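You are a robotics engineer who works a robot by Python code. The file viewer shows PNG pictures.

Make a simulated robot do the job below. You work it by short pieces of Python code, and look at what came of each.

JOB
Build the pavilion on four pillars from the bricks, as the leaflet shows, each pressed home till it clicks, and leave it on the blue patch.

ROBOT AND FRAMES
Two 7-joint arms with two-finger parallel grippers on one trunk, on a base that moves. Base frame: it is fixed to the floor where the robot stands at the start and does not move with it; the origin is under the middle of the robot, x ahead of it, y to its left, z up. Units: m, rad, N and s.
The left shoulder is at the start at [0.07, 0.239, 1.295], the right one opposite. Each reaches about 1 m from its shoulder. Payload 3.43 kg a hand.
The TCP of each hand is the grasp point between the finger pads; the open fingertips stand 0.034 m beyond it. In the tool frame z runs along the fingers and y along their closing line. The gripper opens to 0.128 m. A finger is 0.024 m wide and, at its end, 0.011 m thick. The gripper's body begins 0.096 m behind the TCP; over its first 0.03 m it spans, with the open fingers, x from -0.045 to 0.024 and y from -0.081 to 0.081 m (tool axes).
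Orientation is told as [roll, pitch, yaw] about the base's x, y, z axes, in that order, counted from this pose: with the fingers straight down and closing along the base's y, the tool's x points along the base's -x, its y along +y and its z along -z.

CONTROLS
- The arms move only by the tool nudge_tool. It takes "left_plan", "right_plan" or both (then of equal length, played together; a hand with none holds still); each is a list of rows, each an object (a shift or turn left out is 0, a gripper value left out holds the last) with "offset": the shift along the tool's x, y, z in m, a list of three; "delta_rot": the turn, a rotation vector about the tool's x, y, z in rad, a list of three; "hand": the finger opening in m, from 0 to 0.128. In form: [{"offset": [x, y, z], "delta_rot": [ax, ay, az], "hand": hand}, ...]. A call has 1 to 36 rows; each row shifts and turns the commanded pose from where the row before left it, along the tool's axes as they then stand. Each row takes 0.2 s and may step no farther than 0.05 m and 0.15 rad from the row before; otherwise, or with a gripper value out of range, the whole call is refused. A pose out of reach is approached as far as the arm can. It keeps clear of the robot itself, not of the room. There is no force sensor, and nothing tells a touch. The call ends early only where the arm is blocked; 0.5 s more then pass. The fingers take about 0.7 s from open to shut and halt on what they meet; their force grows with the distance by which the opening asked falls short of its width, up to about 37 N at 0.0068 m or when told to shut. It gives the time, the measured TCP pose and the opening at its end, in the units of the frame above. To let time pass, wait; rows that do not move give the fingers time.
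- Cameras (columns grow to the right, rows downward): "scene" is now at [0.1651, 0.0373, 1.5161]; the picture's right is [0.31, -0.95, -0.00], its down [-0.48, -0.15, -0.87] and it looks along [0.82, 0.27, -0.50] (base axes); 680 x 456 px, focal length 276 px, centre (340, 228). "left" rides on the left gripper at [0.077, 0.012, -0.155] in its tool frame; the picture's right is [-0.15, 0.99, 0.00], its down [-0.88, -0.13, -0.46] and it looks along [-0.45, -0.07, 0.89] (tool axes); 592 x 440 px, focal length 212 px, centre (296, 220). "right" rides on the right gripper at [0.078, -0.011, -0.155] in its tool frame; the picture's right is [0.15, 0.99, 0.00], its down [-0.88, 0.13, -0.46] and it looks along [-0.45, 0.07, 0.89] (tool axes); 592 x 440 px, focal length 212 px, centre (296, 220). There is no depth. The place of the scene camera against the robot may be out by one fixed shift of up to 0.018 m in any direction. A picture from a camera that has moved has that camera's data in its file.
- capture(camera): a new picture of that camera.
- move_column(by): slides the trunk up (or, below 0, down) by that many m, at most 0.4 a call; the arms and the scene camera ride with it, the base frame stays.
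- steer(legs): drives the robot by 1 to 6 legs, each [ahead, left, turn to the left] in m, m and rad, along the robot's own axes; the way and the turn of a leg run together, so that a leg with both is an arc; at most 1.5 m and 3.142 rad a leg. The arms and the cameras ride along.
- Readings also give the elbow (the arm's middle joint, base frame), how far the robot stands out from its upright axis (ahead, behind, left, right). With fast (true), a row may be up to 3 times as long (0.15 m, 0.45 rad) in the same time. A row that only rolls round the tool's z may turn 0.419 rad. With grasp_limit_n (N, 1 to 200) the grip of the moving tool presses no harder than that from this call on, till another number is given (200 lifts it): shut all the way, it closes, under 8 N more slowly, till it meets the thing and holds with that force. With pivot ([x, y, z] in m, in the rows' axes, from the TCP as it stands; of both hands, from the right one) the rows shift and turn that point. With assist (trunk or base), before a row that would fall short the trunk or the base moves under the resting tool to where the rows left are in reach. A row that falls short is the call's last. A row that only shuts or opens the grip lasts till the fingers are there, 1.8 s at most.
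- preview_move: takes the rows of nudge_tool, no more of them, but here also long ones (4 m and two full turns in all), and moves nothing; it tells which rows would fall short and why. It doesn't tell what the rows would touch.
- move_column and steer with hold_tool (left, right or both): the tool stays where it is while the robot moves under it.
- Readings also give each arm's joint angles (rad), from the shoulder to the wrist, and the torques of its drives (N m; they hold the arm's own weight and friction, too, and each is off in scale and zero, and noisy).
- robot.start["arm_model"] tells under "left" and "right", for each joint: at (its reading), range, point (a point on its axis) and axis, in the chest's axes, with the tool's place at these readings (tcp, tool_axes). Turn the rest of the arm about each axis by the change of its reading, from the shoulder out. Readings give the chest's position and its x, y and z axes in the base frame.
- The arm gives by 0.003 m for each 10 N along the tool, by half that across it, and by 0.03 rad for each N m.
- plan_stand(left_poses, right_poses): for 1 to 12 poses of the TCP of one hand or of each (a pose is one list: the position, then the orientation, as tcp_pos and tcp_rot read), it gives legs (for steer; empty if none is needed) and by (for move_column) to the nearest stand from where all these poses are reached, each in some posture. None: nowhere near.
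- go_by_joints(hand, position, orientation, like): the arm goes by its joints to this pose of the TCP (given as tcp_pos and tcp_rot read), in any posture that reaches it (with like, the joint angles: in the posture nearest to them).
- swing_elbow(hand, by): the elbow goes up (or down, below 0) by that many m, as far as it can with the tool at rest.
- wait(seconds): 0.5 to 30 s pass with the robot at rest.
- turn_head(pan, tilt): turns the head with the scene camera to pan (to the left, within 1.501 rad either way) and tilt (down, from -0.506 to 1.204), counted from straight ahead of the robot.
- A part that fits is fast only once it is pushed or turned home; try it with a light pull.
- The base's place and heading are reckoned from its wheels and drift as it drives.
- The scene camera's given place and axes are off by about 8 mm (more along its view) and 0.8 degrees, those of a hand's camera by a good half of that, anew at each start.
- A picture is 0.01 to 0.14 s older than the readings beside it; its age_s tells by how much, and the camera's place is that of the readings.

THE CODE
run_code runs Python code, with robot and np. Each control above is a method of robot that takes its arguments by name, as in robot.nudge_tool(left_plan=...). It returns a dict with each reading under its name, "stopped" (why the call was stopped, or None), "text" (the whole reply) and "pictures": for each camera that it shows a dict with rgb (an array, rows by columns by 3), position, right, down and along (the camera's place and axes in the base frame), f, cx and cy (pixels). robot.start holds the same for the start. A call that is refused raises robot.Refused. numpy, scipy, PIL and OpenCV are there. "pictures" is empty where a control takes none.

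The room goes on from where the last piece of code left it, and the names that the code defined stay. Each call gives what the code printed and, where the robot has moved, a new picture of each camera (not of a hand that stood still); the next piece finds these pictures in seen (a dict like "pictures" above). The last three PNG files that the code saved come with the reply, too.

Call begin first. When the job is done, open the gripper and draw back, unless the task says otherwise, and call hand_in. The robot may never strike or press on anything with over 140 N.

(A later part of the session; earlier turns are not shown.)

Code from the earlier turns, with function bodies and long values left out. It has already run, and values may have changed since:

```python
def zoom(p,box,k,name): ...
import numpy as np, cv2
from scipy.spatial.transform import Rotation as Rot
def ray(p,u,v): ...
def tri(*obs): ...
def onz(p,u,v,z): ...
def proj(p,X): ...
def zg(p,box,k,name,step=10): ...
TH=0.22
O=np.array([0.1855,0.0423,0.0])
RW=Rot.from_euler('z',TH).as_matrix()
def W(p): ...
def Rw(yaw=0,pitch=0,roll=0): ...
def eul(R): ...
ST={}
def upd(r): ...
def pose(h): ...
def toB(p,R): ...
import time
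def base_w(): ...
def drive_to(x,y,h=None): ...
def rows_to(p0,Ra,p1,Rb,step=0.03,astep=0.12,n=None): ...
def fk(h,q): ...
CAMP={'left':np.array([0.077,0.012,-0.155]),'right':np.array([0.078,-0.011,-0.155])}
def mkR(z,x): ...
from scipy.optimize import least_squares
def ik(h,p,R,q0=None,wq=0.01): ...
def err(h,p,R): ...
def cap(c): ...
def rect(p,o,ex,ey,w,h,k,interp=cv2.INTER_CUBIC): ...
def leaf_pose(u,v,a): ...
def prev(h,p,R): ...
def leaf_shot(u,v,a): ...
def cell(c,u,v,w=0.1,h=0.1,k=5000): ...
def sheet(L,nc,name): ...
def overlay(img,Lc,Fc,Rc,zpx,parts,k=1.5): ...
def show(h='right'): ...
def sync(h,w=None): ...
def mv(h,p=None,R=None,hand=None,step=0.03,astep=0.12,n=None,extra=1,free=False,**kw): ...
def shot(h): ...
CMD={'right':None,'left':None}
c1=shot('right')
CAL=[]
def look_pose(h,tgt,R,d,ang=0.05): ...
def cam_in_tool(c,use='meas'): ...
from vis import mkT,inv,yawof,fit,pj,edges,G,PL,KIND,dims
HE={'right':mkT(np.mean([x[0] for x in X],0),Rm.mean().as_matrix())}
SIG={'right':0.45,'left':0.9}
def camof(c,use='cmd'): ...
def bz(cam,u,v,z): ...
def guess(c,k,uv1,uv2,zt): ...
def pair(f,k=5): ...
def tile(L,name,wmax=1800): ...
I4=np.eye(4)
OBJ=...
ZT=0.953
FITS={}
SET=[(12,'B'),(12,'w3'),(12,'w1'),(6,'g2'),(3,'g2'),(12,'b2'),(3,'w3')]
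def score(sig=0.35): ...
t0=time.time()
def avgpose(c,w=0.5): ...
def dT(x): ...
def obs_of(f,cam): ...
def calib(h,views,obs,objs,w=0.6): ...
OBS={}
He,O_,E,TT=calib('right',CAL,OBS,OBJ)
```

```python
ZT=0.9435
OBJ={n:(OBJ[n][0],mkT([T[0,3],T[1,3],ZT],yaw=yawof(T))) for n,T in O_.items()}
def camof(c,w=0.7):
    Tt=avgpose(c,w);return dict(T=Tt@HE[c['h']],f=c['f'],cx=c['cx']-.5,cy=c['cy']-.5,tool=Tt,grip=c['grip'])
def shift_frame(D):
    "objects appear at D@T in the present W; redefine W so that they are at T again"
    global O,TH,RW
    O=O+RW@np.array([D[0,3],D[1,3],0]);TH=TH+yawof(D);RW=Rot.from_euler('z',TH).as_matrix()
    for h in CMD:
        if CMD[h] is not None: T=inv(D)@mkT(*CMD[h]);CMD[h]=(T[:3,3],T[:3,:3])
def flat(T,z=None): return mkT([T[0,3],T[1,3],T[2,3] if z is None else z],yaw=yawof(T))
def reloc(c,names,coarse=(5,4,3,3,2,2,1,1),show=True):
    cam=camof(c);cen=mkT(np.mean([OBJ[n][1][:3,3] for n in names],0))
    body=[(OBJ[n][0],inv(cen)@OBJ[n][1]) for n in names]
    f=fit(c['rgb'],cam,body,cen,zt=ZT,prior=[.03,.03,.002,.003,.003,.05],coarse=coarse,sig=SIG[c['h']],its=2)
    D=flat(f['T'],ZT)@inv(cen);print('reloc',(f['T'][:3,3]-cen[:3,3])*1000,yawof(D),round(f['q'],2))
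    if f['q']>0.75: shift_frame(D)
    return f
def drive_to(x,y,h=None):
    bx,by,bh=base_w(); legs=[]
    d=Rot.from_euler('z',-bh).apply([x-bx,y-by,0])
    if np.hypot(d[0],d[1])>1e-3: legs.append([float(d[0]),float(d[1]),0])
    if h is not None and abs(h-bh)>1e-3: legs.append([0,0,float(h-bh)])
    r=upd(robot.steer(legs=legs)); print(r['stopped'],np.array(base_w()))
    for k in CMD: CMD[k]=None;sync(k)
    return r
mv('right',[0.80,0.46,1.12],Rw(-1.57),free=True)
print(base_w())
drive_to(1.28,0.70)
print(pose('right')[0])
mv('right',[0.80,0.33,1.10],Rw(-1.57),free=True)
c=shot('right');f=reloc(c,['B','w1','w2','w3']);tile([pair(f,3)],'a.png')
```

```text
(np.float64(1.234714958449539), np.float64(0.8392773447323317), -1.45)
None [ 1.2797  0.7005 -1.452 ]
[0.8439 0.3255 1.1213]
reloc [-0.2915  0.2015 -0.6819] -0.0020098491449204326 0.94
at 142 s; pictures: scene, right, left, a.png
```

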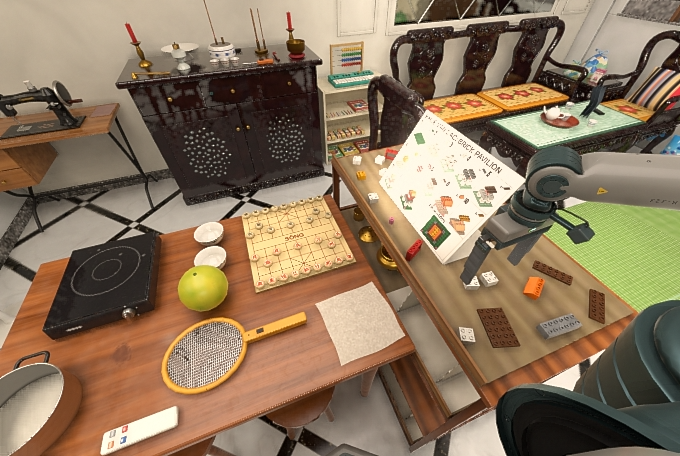

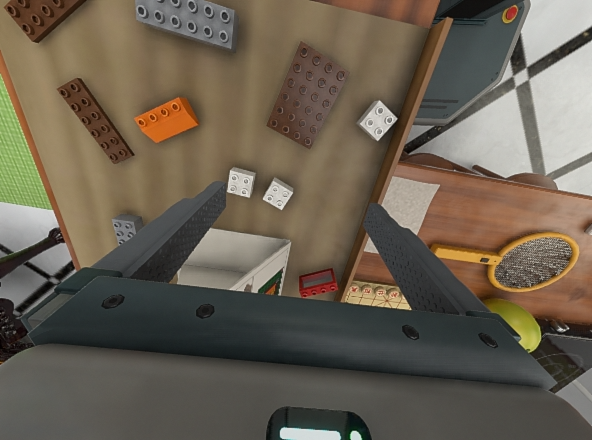

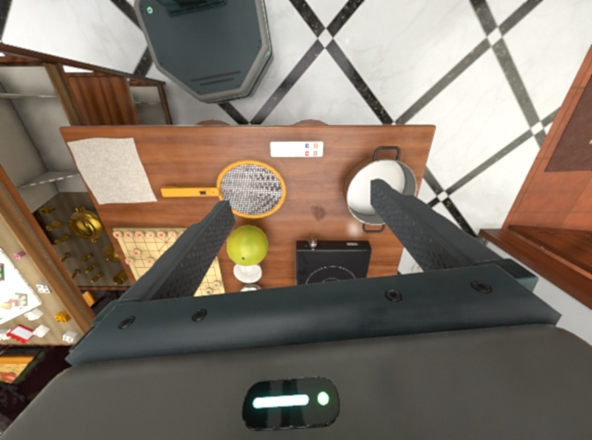

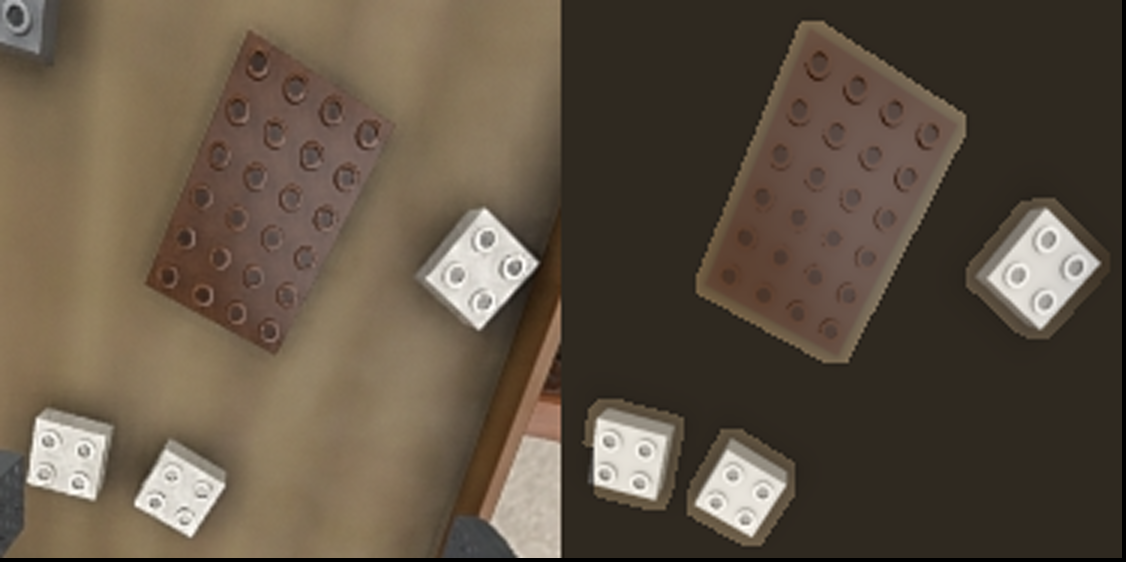

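```python
cam=camof(c);print('base front',bz(cam,210,229,ZT+.002),'bottom',bz(cam,291,240,ZT+.002),'rail',bz(cam,341,302,ZT),bz(cam,434,20,ZT))
LEAF=dict(y0=-0.215,y1=0.222,pts=np.array([[0.618,ZT],[0.803,ZT],[0.652,1.212],[0.645,1.208]]))
def leaf_dist(X):
    X=np.atleast_2d(X);P=LEAF['pts'];q=X[:,[0,2]];dmin=np.full(len(X),9.);ins=np.ones(len(X),bool)
    for i in range(4):
        a,b=P[i],P[(i+1)%4];e=b-a;t=np.clip((q-a)@e/(e@e),0,1);dmin=np.minimum(dmin,np.linalg.norm(q-a-t[:,None]*e,axis=1));ins&=(e[0]*(q-a)[:,1]-e[1]*(q-a)[:,0])>=0
    d2=np.where(ins,-dmin,dmin);dy=np.maximum(LEAF['y0']-X[:,1],X[:,1]-LEAF['y1'])
    return np.where((d2>0)|(dy>0),np.hypot(np.maximum(d2,0),np.maximum(dy,0)),np.maximum(d2,dy))
def boxpts(x0,x1,y0,y1,z0,z1,st=0.008):
    g=lambda a,b:np.linspace(a,b,max(2,int(np.ceil((b-a)/st))+1));return np.stack(np.meshgrid(g(x0,x1),g(y0,y1),g(z0,z1)),-1).reshape(-1,3)
def handpts(h,w):
    L=[]
    for s_ in(1,-1):
        for t,z0,z1 in((0.011,-0.012,0.034),(0.019,-0.096,-0.012)): L.append(boxpts(-.012,.012,*sorted([s_*w/2,s_*(w/2+t)]),z0,z1,0.005))
    L.append(boxpts(-.045,.024,-.083,.083,-.126,-.096));L.append(boxpts(-.05,.04,-.09,.09,-.17,-.126,.015));L.append(boxpts(-.05,.05,-.05,.05,-.29,-.17,.02));c_=CAMP[h];L.append(boxpts(c_[0]-.025,c_[0]+.04,c_[1]-.03,c_[1]+.03,-.21,-.14,.015))
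    return np.vstack(L)
def clear(h,p,R,w=0.128,q0=None,arm=True):
    d=leaf_dist(handpts(h,w)@R.T+p).min()
    if not arm: return d
    q,e=ik(h,p,R,q0,wq=0.003);P=fk(h,q)[2];t=np.linspace(0,1,12)[:,None]
    da=min((leaf_dist(P[3]+t*(P[5]-P[3]))-0.05).min(),(leaf_dist(P[1]+t*(P[3]-P[1]))-0.07).min())
    return round(d,3),round(da,3),round(e,3),q
def safe(h,p,R,w=None,lim=0.012):
    p0,Ra=CMD[h];w=ST[h+'_grip_width'] if w is None else max(w,0);rv=Rot.from_matrix(Ra.T@R).as_rotvec();hp=handpts(h,w)
    d=min(leaf_dist(hp@(Ra@Rot.from_rotvec(rv*t).as_matrix()).T+p0+(np.asarray(p)-p0)*t).min() for t in np.linspace(0.1,1,10))
    if d<lim: raise RuntimeError(f'leaflet clearance {d:.3f}')
    return d
def go(h,p=None,R=None,hand=None,lim=0.012,chk=True,**kw):
    if CMD[h] is None: sync(h)
    p=CMD[h][0] if p is None else np.asarray(p,float);R=CMD[h][1] if R is None else R
    safe(h,p,R,None if hand is None else max(hand,ST[h+'_grip_width']),lim)
    if chk:
        rows=rows_to(*CMD[h],p,R)
        if len(rows)>36: rows=rows_to(*CMD[h],p,R,n=36)
        t=robot.preview_move(**{h+'_plan':rows})['text']
        if not t.startswith('every row'): raise RuntimeError(t)
    return mv(h,p,R,hand=hand,free=True,**kw)
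go('right',[0.87,0.3,1.08],hand=0.06);print(clear('right',np.array([0.87,0.08,1.06]),Rw(-1.57),0.06))
go('right',[0.87,0.08,1.06],extra=3);cB=shot('right');zg(cB,(200,0,400,300),5,'a.png')
```

```text
base front [0.6741 0.2144 0.9455] bottom [0.8072 0.2134 0.9455] rail [0.9253 0.0831 0.9435] [0.9207 0.5112 0.9435]
(np.float64(0.063), np.float64(0.125), np.float64(0.0), array([ 1.3851,  1.1501, -1.629 ,  1.6682, -1.6709,  1.354 , -2.4928]))
at 146 s; pictures: scene, right, a.png
```

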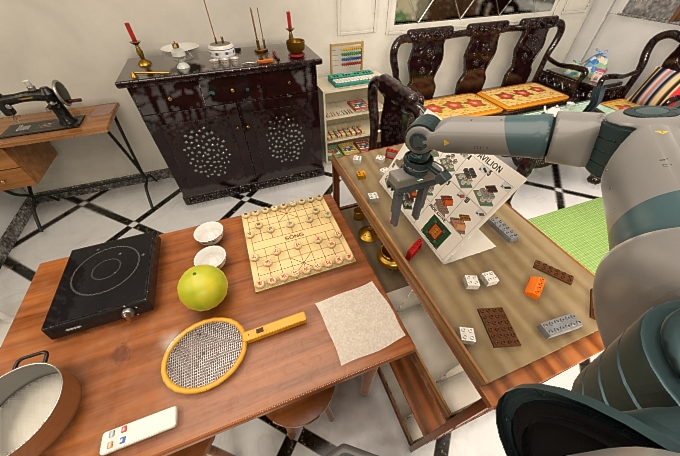

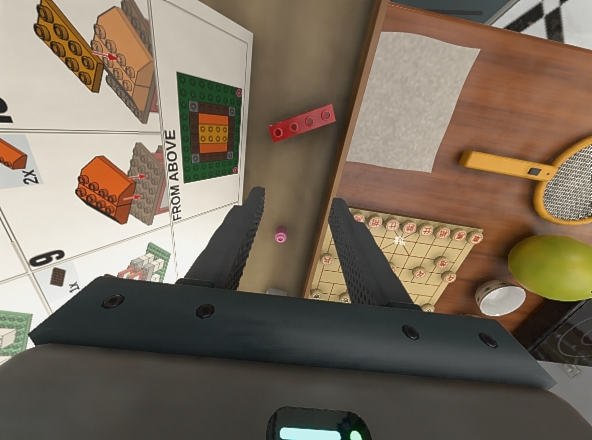

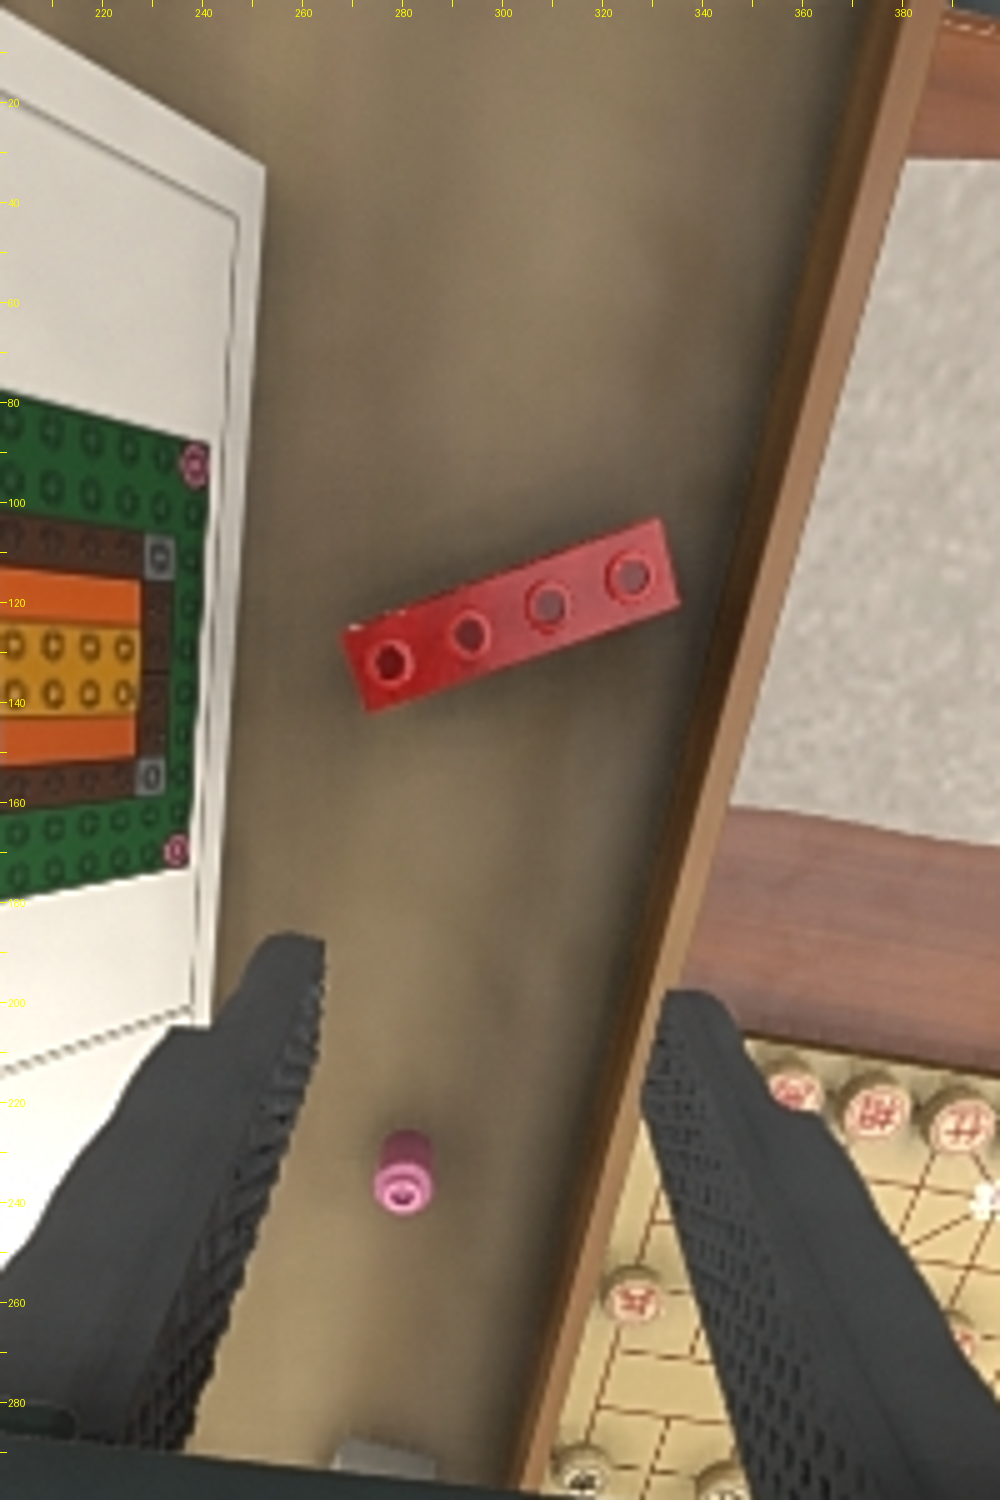

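```python
def locate(c,n,coarse=(2,1.5,1),pr=0.006,pz=0.001,py=0.15,upd_=True):
    k,T=OBJ[n];cam=camof(c)
    oth=[v for m,v in OBJ.items() if m!=n and np.linalg.norm(v[1][:3,3]-T[:3,3])<0.11]
    f=fit(c['rgb'],cam,[(k,I4)],flat(T,ZT),others=oth,zt=ZT,prior=[pr,pr,pz,.003,.003,py if k!='p' else 1e-4],coarse=coarse,sig=SIG[c['h']],its=4)
    if f is None: print(n,'not seen');return None
    print(n,'at',np.round(f['T'][:3,3],4),'yaw %.3f'%yawof(f['T']),'moved',np.round((f['T'][:3,3]-T[:3,3])*1000,1),'q %.2f'%f['q'])
    if upd_ and f['q']>0.6: OBJ[n]=(k,flat(f['T']))
    return f
OBJ['r1']=('r',guess(cB,'r',(277.5,132),(326,114.5),ZT));p_=bz(camof(cB),280,237,ZT+0.021);OBJ['p2']=('p',mkT([p_[0],p_[1],ZT]))
p_=bz(camof(cB),277,289,ZT);print('white edge',p_)
cP=CAL[-2]
OBJ['o1']=('o',guess(cP,'o',(164,150),(219,135),ZT));OBJ['b1']=('b',guess(cP,'b',(40,50),(108,2),ZT))
L=[pair(locate(cB,'r1')),pair(locate(cB,'p2')),pair(locate(cP,'o1',coarse=(3,3,2,1))),pair(locate(cP,'b1',coarse=(4,3,3,2,1)),3)];tile(L,'a.png')
for p_,y in[([0.865,0.13,0.99],-2.69),([0.865,0.0,0.985],-1.57),([0.865,-0.13,0.985],-1.57),([0.865,-0.13,1.06],-1.57),([0.475,0.27,0.99],-1.57),([0.475,0.19,0.985],-1.57),([0.475,0.19,1.06],-1.57)]:
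    print(p_,clear('right',np.array(p_),Rw(y),0.05))
print(ST['chest position'])
```

```text
white edge [ 0.8644 -0.1121  0.9435]
r1 at [0.8637 0.1446 0.943 ] yaw 0.461 moved [ 0.2 -0.  -0.5] q 0.77
p2 at [0.8581 0.0018 0.9437] yaw 0.000 moved [ 0.3 -1.3  0.2] q 0.96
o1 at [0.6299 0.3691 0.9437] yaw 0.502 moved [-4.2 -4.   0.2] q 0.94
b1 at [0.5183 0.4688 0.9426] yaw 0.615 moved [-2.1  5.1 -0.9] q 0.94
[0.865, 0.13, 0.99] (np.float64(0.038), np.float64(0.099), np.float64(0.0), array([ 1.2837,  1.2079, -1.7001,  1.7681, -1.7593,  1.2051, -1.302 ]))
[0.865, 0.0, 0.985] (np.float64(0.027), np.float64(0.109), np.float64(0.0), array([ 1.3217,  0.942 , -1.6846,  1.2608, -1.6187,  1.2275, -2.6884]))
[0.865, -0.13, 0.985] (np.float64(0.027), np.float64(0.157), np.float64(0.093), array([ 1.3252,  0.6296, -1.6289,  0.6587, -1.5715,  1.2509, -2.952 ]))
[0.865, -0.13, 1.06] (np.float64(0.063), np.float64(0.179), np.float64(0.065), array([ 1.4249,  0.6596, -1.6126,  0.7025, -1.5714,  1.3714, -2.952 ]))
[0.475, 0.27, 0.99] (np.float64(0.07), np.float64(0.051), np.float64(0.267), array([-0.1235,  1.7304, -0.7063,  1.5067, -1.5714,  0.7287, -2.952 ]))
[0.475, 0.19, 0.985] (np.float64(0.07), np.float64(0.017), np.float64(0.299), array([ 1.8786,  1.4766, -2.5156,  1.3437, -1.6323,  0.9091, -2.952 ]))
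[0.475, 0.19, 1.06] (np.float64(0.077), np.float64(0.052), np.float64(0.305), array([-0.3477,  1.7148, -0.2101,  1.4313, -1.571 ,  0.9939, -2.952 ]))
[1.2832, 1.0016, 1.4081]
at 146 s; pictures: a.png
```

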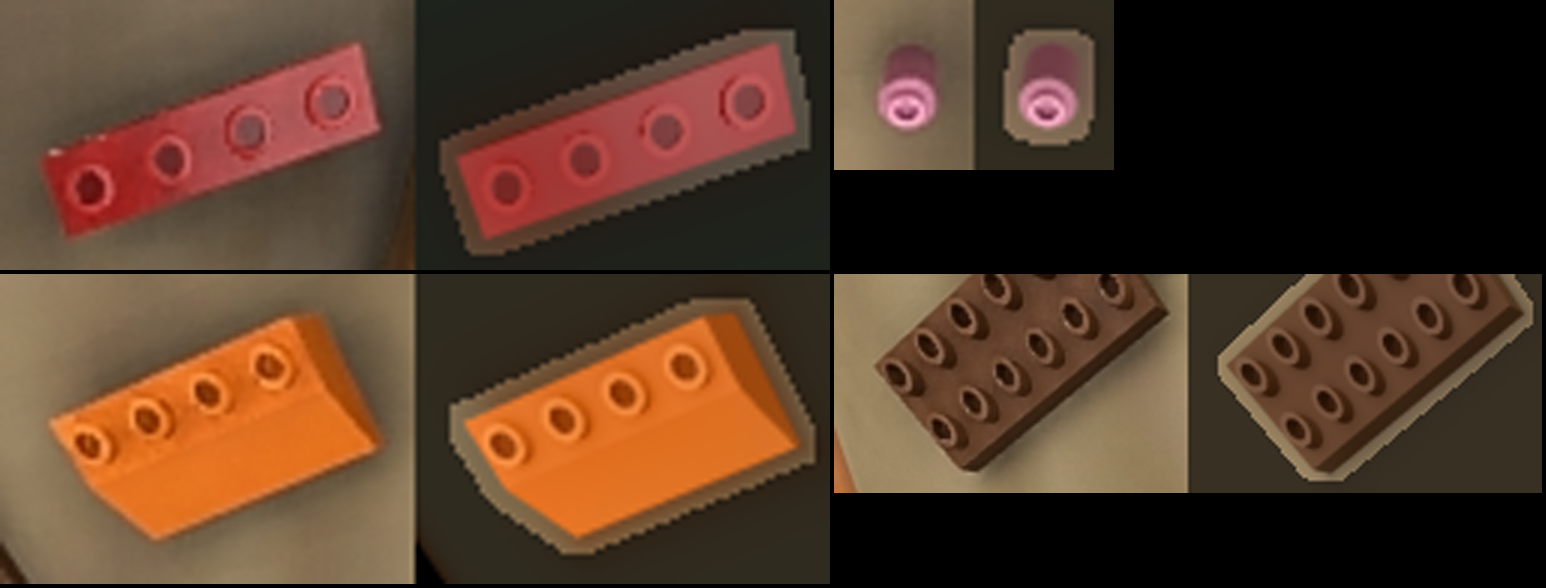

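```python
def wrap(a,per=2*np.pi): return (a+per/2)%per-per/2
def grasp_pose(n,yaw_near,axis,tip=0.003,off=(0,0)):
    "axis: part axis along which the fingers close (0 x, 1 y, None any side)"
    k,T=OBJ[n];y=yawof(T)
    if k=='p': yaw=yaw_near
    elif axis is None: yaw=yaw_near+wrap(y-yaw_near,np.pi/2)
    else: yaw=yaw_near+wrap(y+(np.pi/2 if axis==0 else 0)-yaw_near,np.pi)
    p=T[:3,3]+T[:3,:3]@np.array([off[0],off[1],0]);return np.array([p[0],p[1],ZT+tip+0.034]),Rw(yaw)
def gwidth(n,axis):
    k=OBJ[n][0];a,b,h=dims(k);return 2*(a if axis==0 else b)
def view(c,parts,k=5,roi=(230,130,370,270)): return edges(c['rgb'],camof(c),parts,roi,k)
def grip(h,w,lim=None):
    kw={} if lim is None else dict(grasp_limit_n=lim)
    r=upd(robot.nudge_tool(**{h+'_plan':[{'hand':float(w)}]+[{'offset':[0,0,0]}]*2},**kw));return ST[h+'_grip_width']
pg,Rg=grasp_pose('r1',-2.6,1,0.012);print(pg,eul(Rg))
go('right',pg+[0,0,0.06],Rg,hand=0.042,extra=3);c=shot('right');f=locate(c,'r1');L=[pair(f)]
pg,Rg=grasp_pose('r1',-2.6,1,0.012);go('right',pg+[0,0,0.06],Rg);go('right',pg,step=0.015,extra=3);c=shot('right');f=locate(c,'r1',coarse=(1,));L+=[pair(f),view(c,[OBJ['r1']])];tile(L,'a.png')
print(inv(camof(c)['tool'])@OBJ['r1'][1])
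```

```text
[0.8637 0.1446 0.9895] [ 0.      0.     -2.6809]
r1 at [0.8633 0.144  0.9438] yaw 0.465 moved [-0.4 -0.7  0.8] q 0.86
r1 at [0.8638 0.1437 0.9436] yaw 0.462 moved [ 0.5 -0.2 -0.2] q 0.83
[[ 1.      0.0001 -0.0016 -0.0001]
 [ 0.0001 -1.     -0.0024 -0.0008]
 [-0.0016  0.0024 -1.      0.045 ]
 [ 0.      0.      0.      1.    ]]
at 150 s; pictures: scene, right, a.png
```

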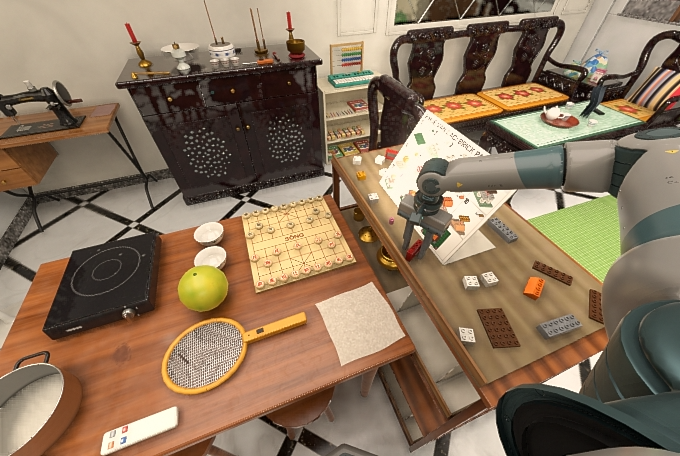

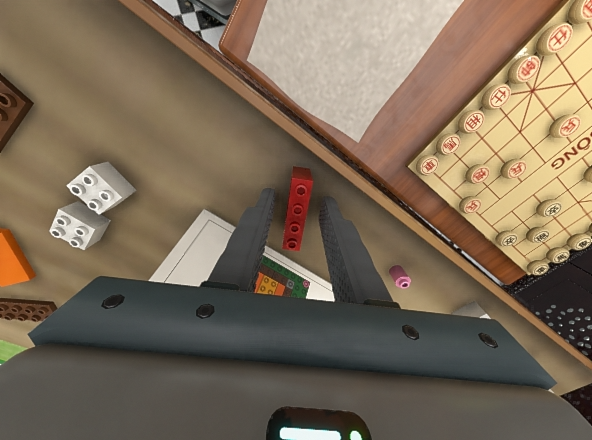

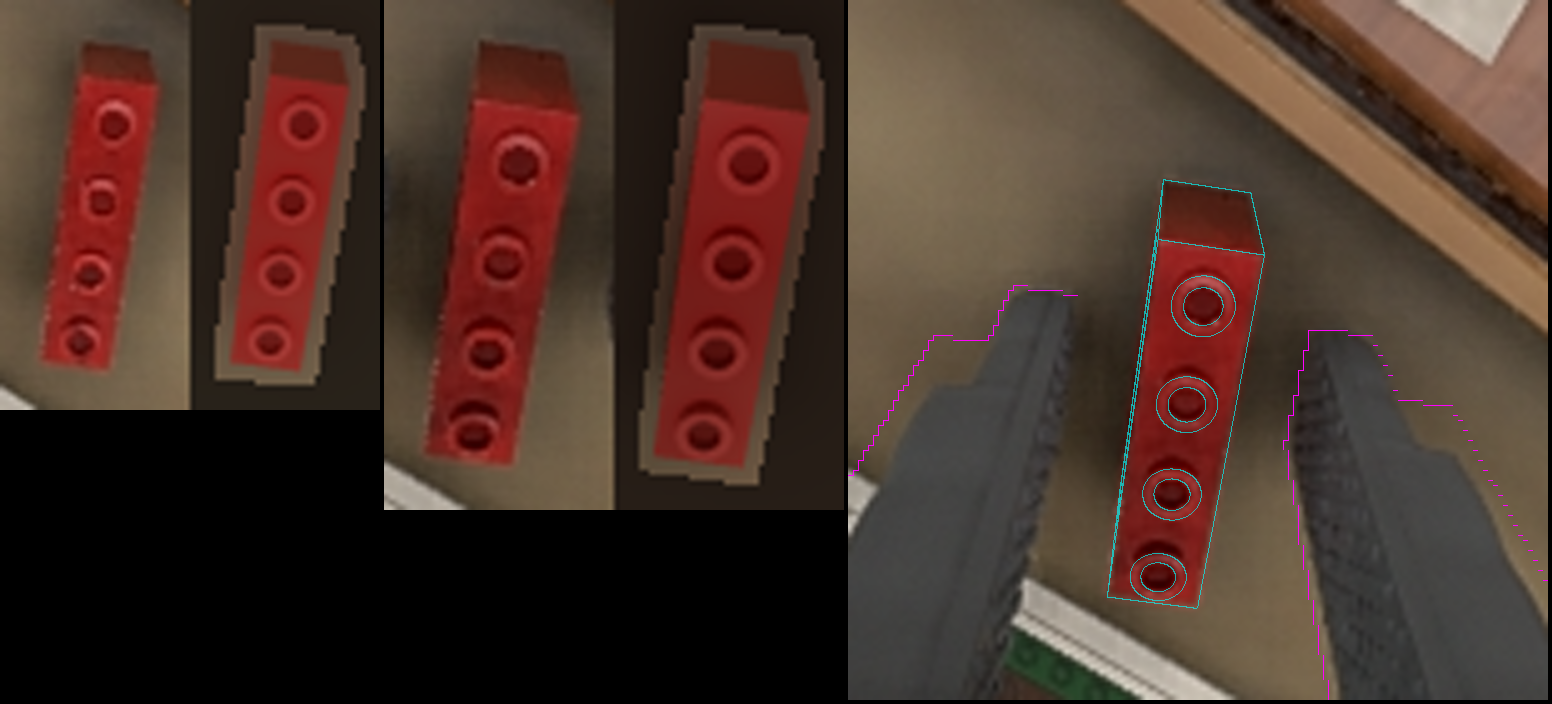

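```python
HELD={}
def inhand(c,coarse=(1,),others=(),pr=(0.003,0.001,0.001,0.03,0.01,0.02),zt=None,upd_=True):
    h=c['h'];n,k,Th=HELD[h];cam=camof(c);Tt=cam['tool'];ct=dict(cam,T=HE[h],tool=I4)
    oth=[(kk,inv(Tt)@T) for kk,T in others]
    pr=list(pr);pri=[pr[0],pr[1],pr[2],pr[4],pr[3],pr[5] if k!='p' else 1e-4]
    f=fit(c['rgb'],ct,[(k,I4)],Th,others=oth,prior=pri,coarse=coarse,sig=SIG[h],its=4)
    T=f['T'];D=Rot.from_matrix(T[:3,:3]@Th[:3,:3].T).as_rotvec()
    print('in hand',np.round(T[:3,3]*1000,2),'zaxis',np.round(T[:2,2]*1000,1),'yaw %.1f'%(wrap(yawof(T),np.pi/2)*1000),'q %.2f'%f['q'],'w',c['grip'])
    if upd_: HELD[h]=(n,k,T)
    return f
def take(h,n,c,lim=20):
    k,T=OBJ[n];Th=inv(camof(c)['tool'])@T;w=grip(h,0.0,lim);print('width',w);Th[1,3]=0;HELD[h]=(n,k,Th);del OBJ[n]
pg,Rg=grasp_pose('r1',-2.6,1,0.003);go('right',pg,Rg,step=0.01,extra=2);c=shot('right');take('right','r1',c,15)
go('right',pg+[0,0,0.08],step=0.02,extra=2);c=shot('right');f=inhand(c);tile([pair(f)],'a.png')
```

```text
width 0.0152
in hand [ 0.04  0.29 36.36] zaxis [13.9  0.6] yaw -0.0 q 0.81 w 0.0152
at 155 s; pictures: scene, right, a.png
```

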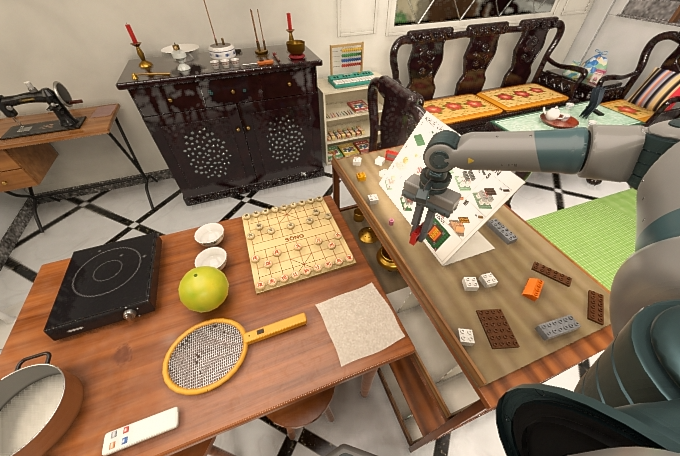

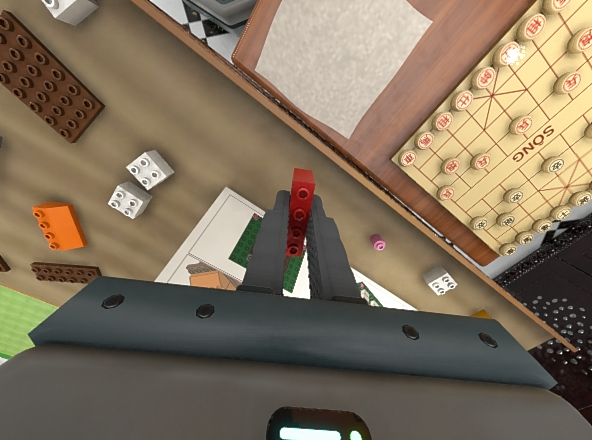

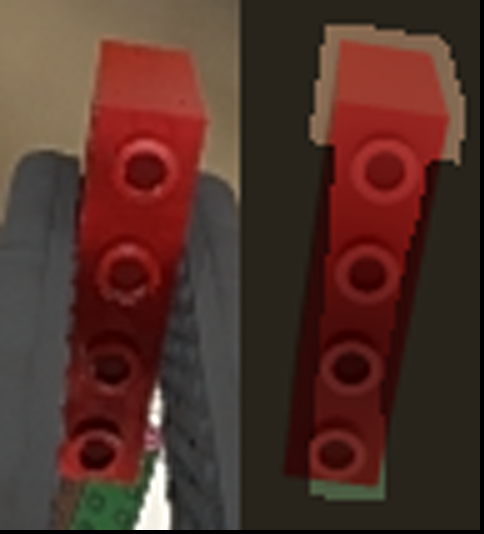

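```python
def torq(h): return np.array(ST[h+'_joint torques'])
def put(h,xy,R=None,slack=0.016):
    n,k,Th=HELD[h];R=CMD[h][1] if R is None else R;o=R@Th[:3,3];p=np.array([xy[0]-o[0],xy[1]-o[1],ZT-o[2]])
    go(h,[p[0],p[1],CMD[h][0][2]],R);go(h,p+[0,0,0.01],step=0.02);mv(h,p+[0,0,-0.0002],step=0.004,extra=2);print('down err',err(h,*CMD[h])[0])
    w=ST[h+'_grip_width'];grip(h,min(w+slack,0.128));OBJ[n]=(k,flat(mkT(*CMD[h])@Th,ZT));del HELD[h]
    go(h,p+[0,0,0.075],step=0.02,extra=2);c=shot(h);return locate(c,n)
go('right',[0.85,0.37,1.07]);go('right',[0.5,0.36,1.07]);print(ST['right_joint angles'],ST['right_elbow'])
f=put('right',(0.475,0.275));tile([pair(f)],'a.png')
```

```text
[1.328, 1.876, -1.744, 1.48, -1.449, 1.175, -2.344] [0.6576, 0.8147, 1.4289]
down err [ 0.0812 -0.866   0.4416]
r1 at [0.4752 0.2762 0.9448] yaw 0.466 moved [0.2 1.2 1.3] q 0.84
at 168 s; pictures: scene, right, a.png
```

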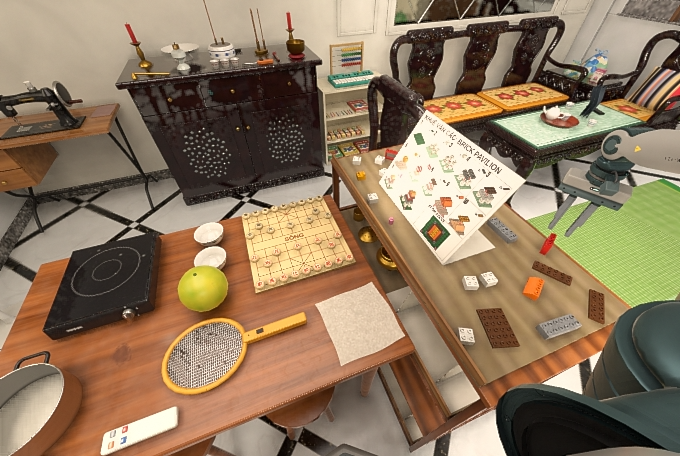

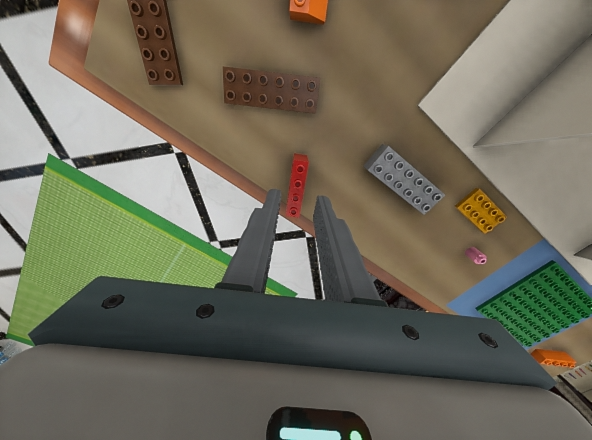

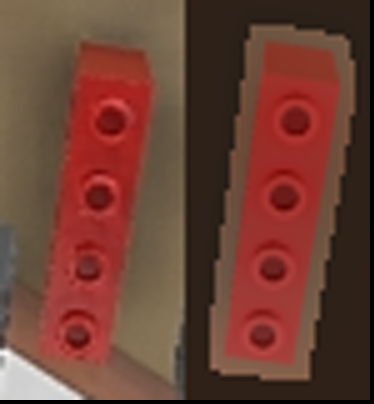

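```python
cF=shot('right')
def pick(h,n,yaw_near,axis,tip=0.003,slack=0.022,lim=20,off=(0,0),hov=0.06,lift=0.07,coarse=(3,2,1.5,1),pre=None):
    w=min(gwidth(n,axis if axis is not None else 0)+slack,0.128);L=[]
    pg,Rg=grasp_pose(n,yaw_near,axis,tip,off);go(h,pg+[0,0,hov],Rg,hand=w,extra=3);c=shot(h);f=locate(c,n,coarse=coarse);L.append(pair(f,3))
    if f['q']<0.65: tile(L,'a.png');raise RuntimeError('poor fit')
    pg,Rg=grasp_pose(n,yaw_near,axis,tip,off);go(h,pg+[0,0,hov-0.01],Rg,chk=False);go(h,pg+[0,0,0.006],step=0.015,extra=3);c=shot(h);f=locate(c,n,coarse=(1,),pr=0.002)
    Th=inv(camof(c)['tool'])@OBJ[n][1];pg,Rg=grasp_pose(n,yaw_near,axis,tip,off)
    Tt=camof(c)['tool'];dp=pg-Tt[:3,3];dy=wrap(eul(Rg)[2]-eul(Tt[:3,:3])[2])
    if np.hypot(*dp[:2])>0.004 or f['q']<0.6: tile(L+[pair(f)],'a.png');raise RuntimeError('off')
    mv(h,CMD[h][0]+dp,Rot.from_euler('z',dy).as_matrix()@CMD[h][1],step=0.004,extra=2);c=shot(h);f=locate(c,n,coarse=(),pr=0.001,pz=0.0007);L.append(view(c,[OBJ[n]],3))
    take(h,n,c,lim);go(h,CMD[h][0]+[0,0,lift],step=0.02,extra=2,chk=False);c=shot(h);f=inhand(c);L.append(pair(f,4));tile(L,'a.png');return c
go('right',[0.5,0.36,1.07]);go('right',[0.86,0.36,1.07]);go('right',[0.865,0.1,1.07])
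cA=pick('right','p2',-2.68,1,lim=12)
```

```text
p2 at [0.8585 0.0015 0.9436] yaw 0.000 moved [ 0.3 -0.2 -0.1] q 0.93
p2 at [0.8576 0.0007 0.9438] yaw -0.000 moved [-0.9 -0.8  0.2] q 0.88
p2 at [0.8577 0.001  0.9435] yaw -0.000 moved [ 0.1  0.3 -0.3] q 0.73
width 0.0154
in hand [-0.76  0.4  38.6 ] zaxis [ 0.3 -0.9] yaw 457.6 q 0.90 w 0.0154
at 185 s; pictures: scene, right, a.png
```

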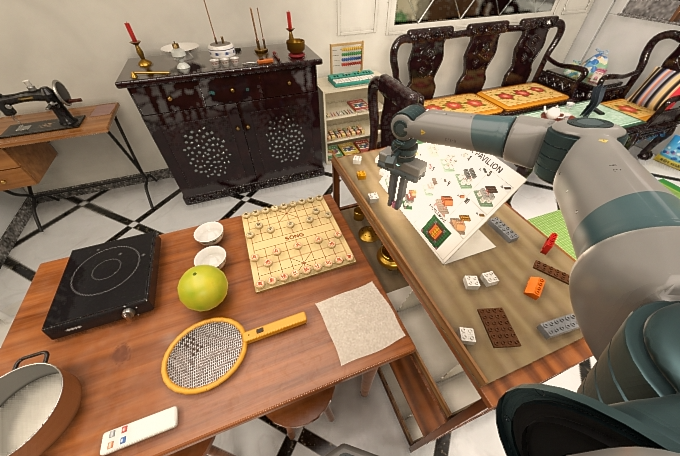

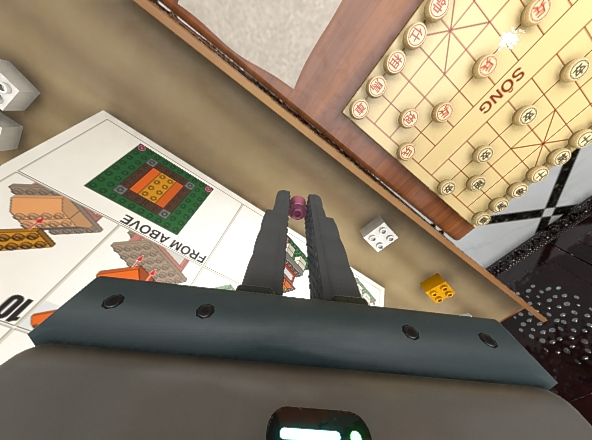

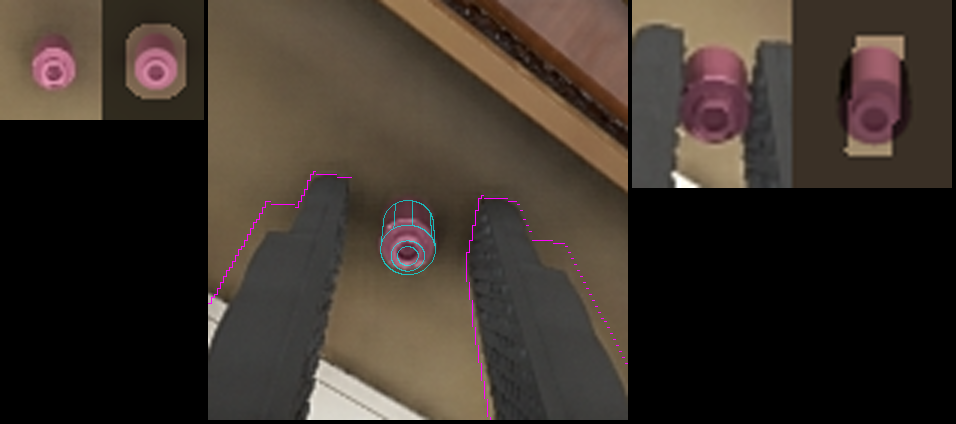

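```python
HELD['right'][2][2,3]=0.0372
def scan(c,k,uv,n=None,ny=6):
    "find a part near pixel uv of its top's centre by trying yaws"
    cam=camof(c);p=bz(cam,*uv,ZT+dims(k)[2]);best=None;per={'w':np.pi/2,'y':np.pi/2,'o':2*np.pi,'p':0.01}.get(k,np.pi)
    for y in np.arange(0,per,0.35):
        f=fit(c['rgb'],cam,[(k,I4)],mkT([p[0],p[1],ZT],yaw=y),zt=ZT,prior=[.01,.01,.001,.002,.002,.3],coarse=(2,1.5,1,1),sig=SIG[c['h']],its=1)
        if f and(best is None or f['q']>best['q']): best=f
    OBJ[n]=(k,flat(best['T'],ZT));return locate(c,n,coarse=(1,))
L=[pair(scan(cA,'w',(381,238),'w4')),pair(scan(cA,'y',(440,291),'y1'))]
go('right',[0.86,0.36,1.07]);go('right',[0.56,0.36,1.07]);L.append(pair(put('right',(0.555,0.255))));tile(L,'a.png')
for y in(-1.57,-2.4,-3.1):
    pg,Rg=grasp_pose('w4',y,None);print(pg,eul(Rg)[2],clear('right',pg,Rg,0.054))
```

```text
w4 at [ 0.8635 -0.1254  0.9443] yaw 1.393 moved [0.1 0.  0.8] q 0.97
y1 at [ 0.8447 -0.2679  0.9436] yaw 1.370 moved [ 0.  -0.1  0.1] q 0.90
Traceback (most recent call last):
  File "code38", line 11, in <module>
    go('right',[0.86,0.36,1.07]);go('right',[0.56,0.36,1.07]);L.append(pair(put('right',(0.555,0.255))));tile(L,'a.png')
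                                                                            ~~~^^^^^^^^^^^^^^^^^^^^^^^
  File "code36", line 5, in put
    go(h,[p[0],p[1],CMD[h][0][2]],R);go(h,p+[0,0,0.01],step=0.02);mv(h,p+[0,0,-0.0002],step=0.004,extra=2);print('down err',err(h,*CMD[h])[0])
    ~~^^^^^^^^^^^^^^^^^^^^^^^^^^^^^^
  File "code32", line 32, in go
    safe(h,p,R,None if hand is None else max(hand,ST[h+'_grip_width']),lim)
    ~~~~^^^^^^^^^^^^^^^^^^^^^^^^^^^^^^^^^^^^^^^^^^^^^^^^^^^^^^^^^^^^^^^^^^^
  File "code32", line 27, in safe
    if d<lim: raise RuntimeError(f'leaflet clearance {d:.3f}')
              ^^^^^^^^^^^^^^^^^^^^^^^^^^^^^^^^^^^^^^^^^^^^^^^^
RuntimeError: leaflet clearance 0.011
at 191 s; pictures: scene, right
```

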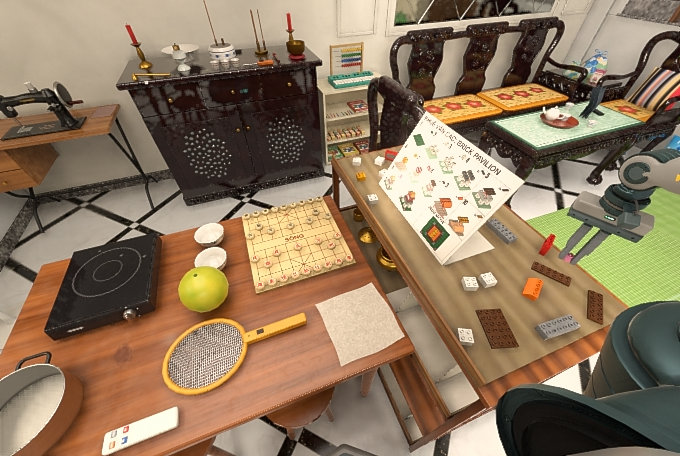

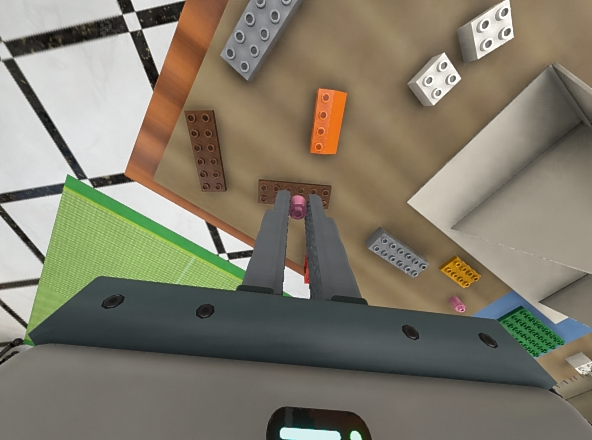

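```python
print(clear('right',np.array([0.47,0.205,0.98]),CMD['right'][1],0.03))
go('right',[0.47,0.33,1.07]);L=[pair(put('right',(0.47,0.205)))];tile(L,'a.png');cF2=shot('right')
go('right',[0.48,0.36,1.07]);go('right',[0.86,0.36,1.07]);go('right',[0.865,0.05,1.07])
for y in(-1.57,-3.1):
    pg,Rg=grasp_pose('w4',y,None);print(pg,eul(Rg)[2],clear('right',pg,Rg,0.054))
```

```text
(np.float64(0.055), np.float64(0.093), np.float64(0.0), array([ 1.0632,  1.3648, -1.636 ,  0.7956, -1.2308,  1.1045, -2.5579]))
down err [-0.2176 -0.2986  0.5006]
p2 at [0.47   0.205  0.9435] yaw 0.001 moved [-0.  0.  0.] q 0.96
[ 0.8635 -0.1254  0.9805] -1.7484869619532661 (np.float64(0.021), np.float64(0.144), np.float64(0.043), array([ 1.2899,  0.5408, -1.5447,  0.4269, -1.5744,  1.2811, -2.952 ]))
[ 0.8635 -0.1254  0.9805] 2.9639020184314235 (np.float64(0.042), np.float64(0.14), np.float64(0.026), array([ 1.2699,  0.4291, -1.2508,  0.1742, -1.8097,  1.3204, -1.545 ]))
at 208 s; pictures: scene, right, a.png
```

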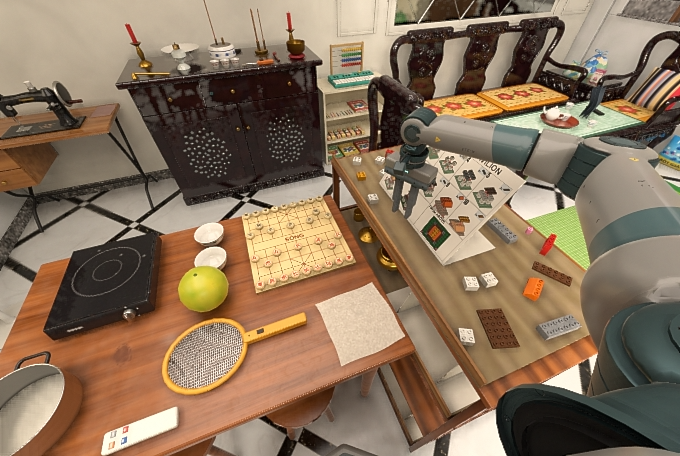

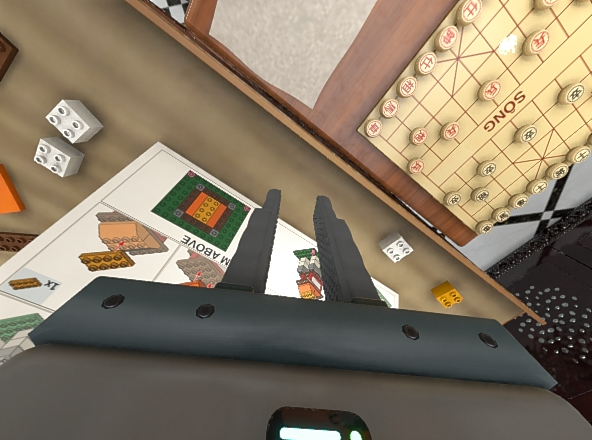

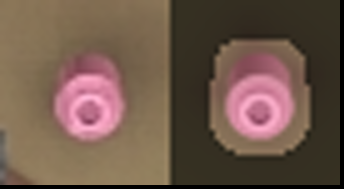

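```python
r=upd(robot.move_column(by=-0.07,hold_tool='right'));print(r['stopped'])
r=upd(robot.steer(legs=[[0.025,0,0.15]],hold_tool='right'));print(r['stopped'],base_w())
for k in CMD: CMD[k]=None;sync(k)
print(pose('right')[0])
pg,Rg=grasp_pose('w4',-3.1,None);print(clear('right',pg,Rg,0.054),clear('right',pg+[0,0,.07],Rg,0.054))
cA=pick('right','w4',-3.1,None)
```

```text
None
None (np.float64(1.2879412064746325), np.float64(0.6801152699421432), -1.3039901508550797)
[0.8631 0.0518 1.0701]
(np.float64(0.042), np.float64(0.1), np.float64(0.0), array([ 1.2235,  0.953 , -1.2782,  0.9311, -1.7359,  1.4582, -1.1676])) (np.float64(0.072), np.float64(0.106), np.float64(0.0), array([ 1.3237,  0.9867, -1.2662,  0.994 , -1.7388,  1.5788, -1.14  ]))
w4 at [ 0.8618 -0.1257  0.9441] yaw 1.390 moved [-1.7 -0.3 -0.2] q 0.96
w4 at [ 0.8612 -0.1271  0.9435] yaw 1.391 moved [-0.5 -1.4 -0.7] q 0.94
w4 at [ 0.8607 -0.1265  0.9437] yaw 1.394 moved [-0.6  0.6  0.3] q 0.93
width 0.0311
in hand [-0.22  0.23 36.68] zaxis [6.9 3.1] yaw 2.1 q 0.79 w 0.0311
at 220 s; pictures: scene, right, left, a.png
```

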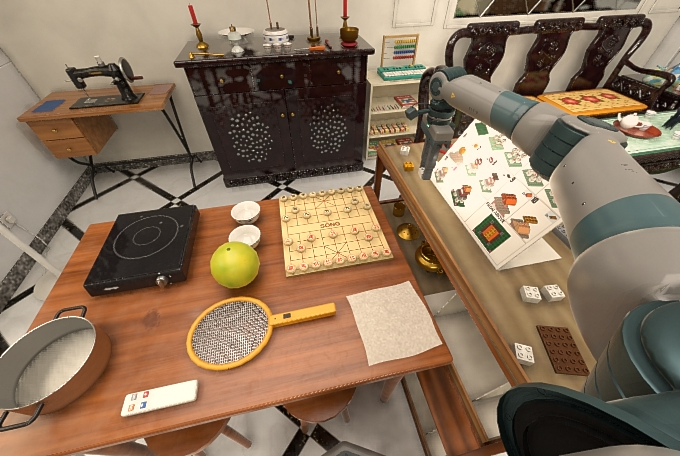

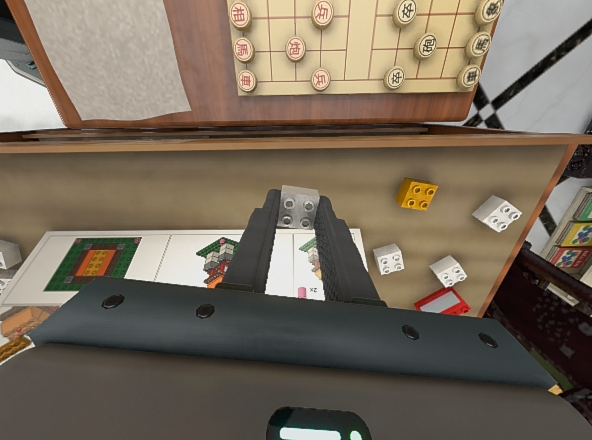

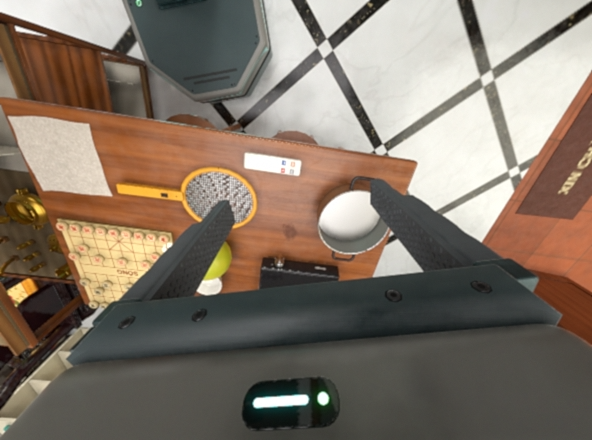

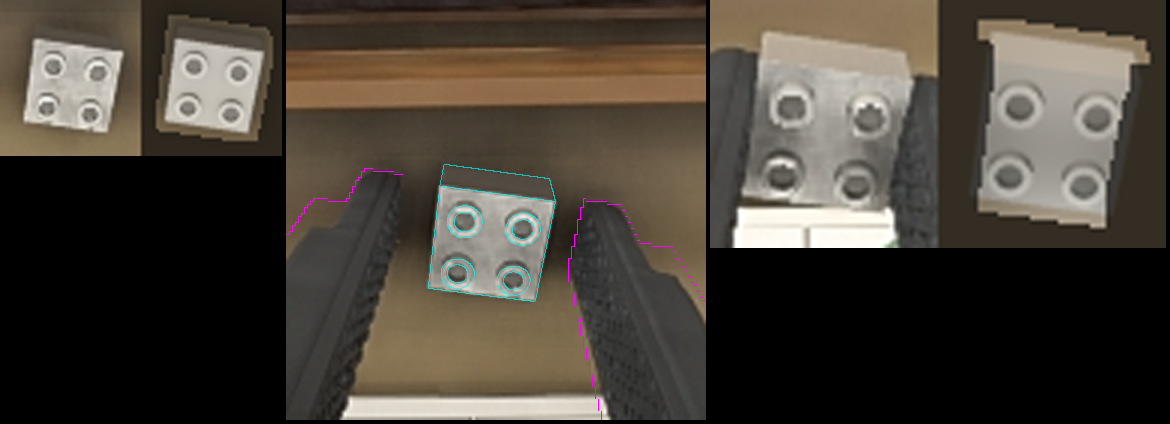

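```python
L=[pair(scan(cA,'w',(504,216),'w5'),3),pair(scan(cA,'w',(390,263),'w6'),3),pair(scan(cA,'w',(453,273),'w7'),3)]
go('right',[0.87,0.05,1.08])
r=upd(robot.steer(legs=[[-0.025,0,-0.15]],hold_tool='right'));print(r['stopped'],base_w())
r=upd(robot.move_column(by=0.07,hold_tool='right'));print(r['stopped'])
for k in CMD: CMD[k]=None;sync(k)
go('right',[0.86,0.36,1.07],Rw(-2.7));go('right',[0.72,0.385,1.07],Rw(-np.pi+0.1));c=shot('right');locate(c,'o1');locate(c,'B');locate(c,'w1')
L.append(pair(put('right',(0.713,0.385))));tile(L,'a.png')
```

```text
w5 at [ 0.8128 -0.3765  0.9428] yaw 0.989 moved [ 0.   0.1 -0.7] q 0.96
w6 at [ 0.7468 -0.2521  0.9432] yaw 0.323 moved [-0.  -0.  -0.3] q 0.96
w7 at [ 0.7214 -0.3422  0.9432] yaw 0.673 moved [ 0.1  0.3 -0.3] q 0.95
None (np.float64(1.2789896700726393), np.float64(0.700739284974231), -1.4499901508550797)
None
o1 at [0.6302 0.3677 0.9438] yaw 0.498 moved [ 0.3 -1.4  0.1] q 0.77
B at [0.7968 0.4159 0.9439] yaw 1.249 moved [-0.3 -1.1  0.4] q 0.86
w1 at [0.7237 0.3025 0.9435] yaw -0.117 moved [-0.2 -0.9 -0. ] q 0.98
down err [ 0.2203 -0.2353 -0.2745]
w4 at [0.7132 0.3853 0.9442] yaw 1.668 moved [0.2 0.3 0.7] q 0.97
at 236 s; pictures: scene, right, left, a.png
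```

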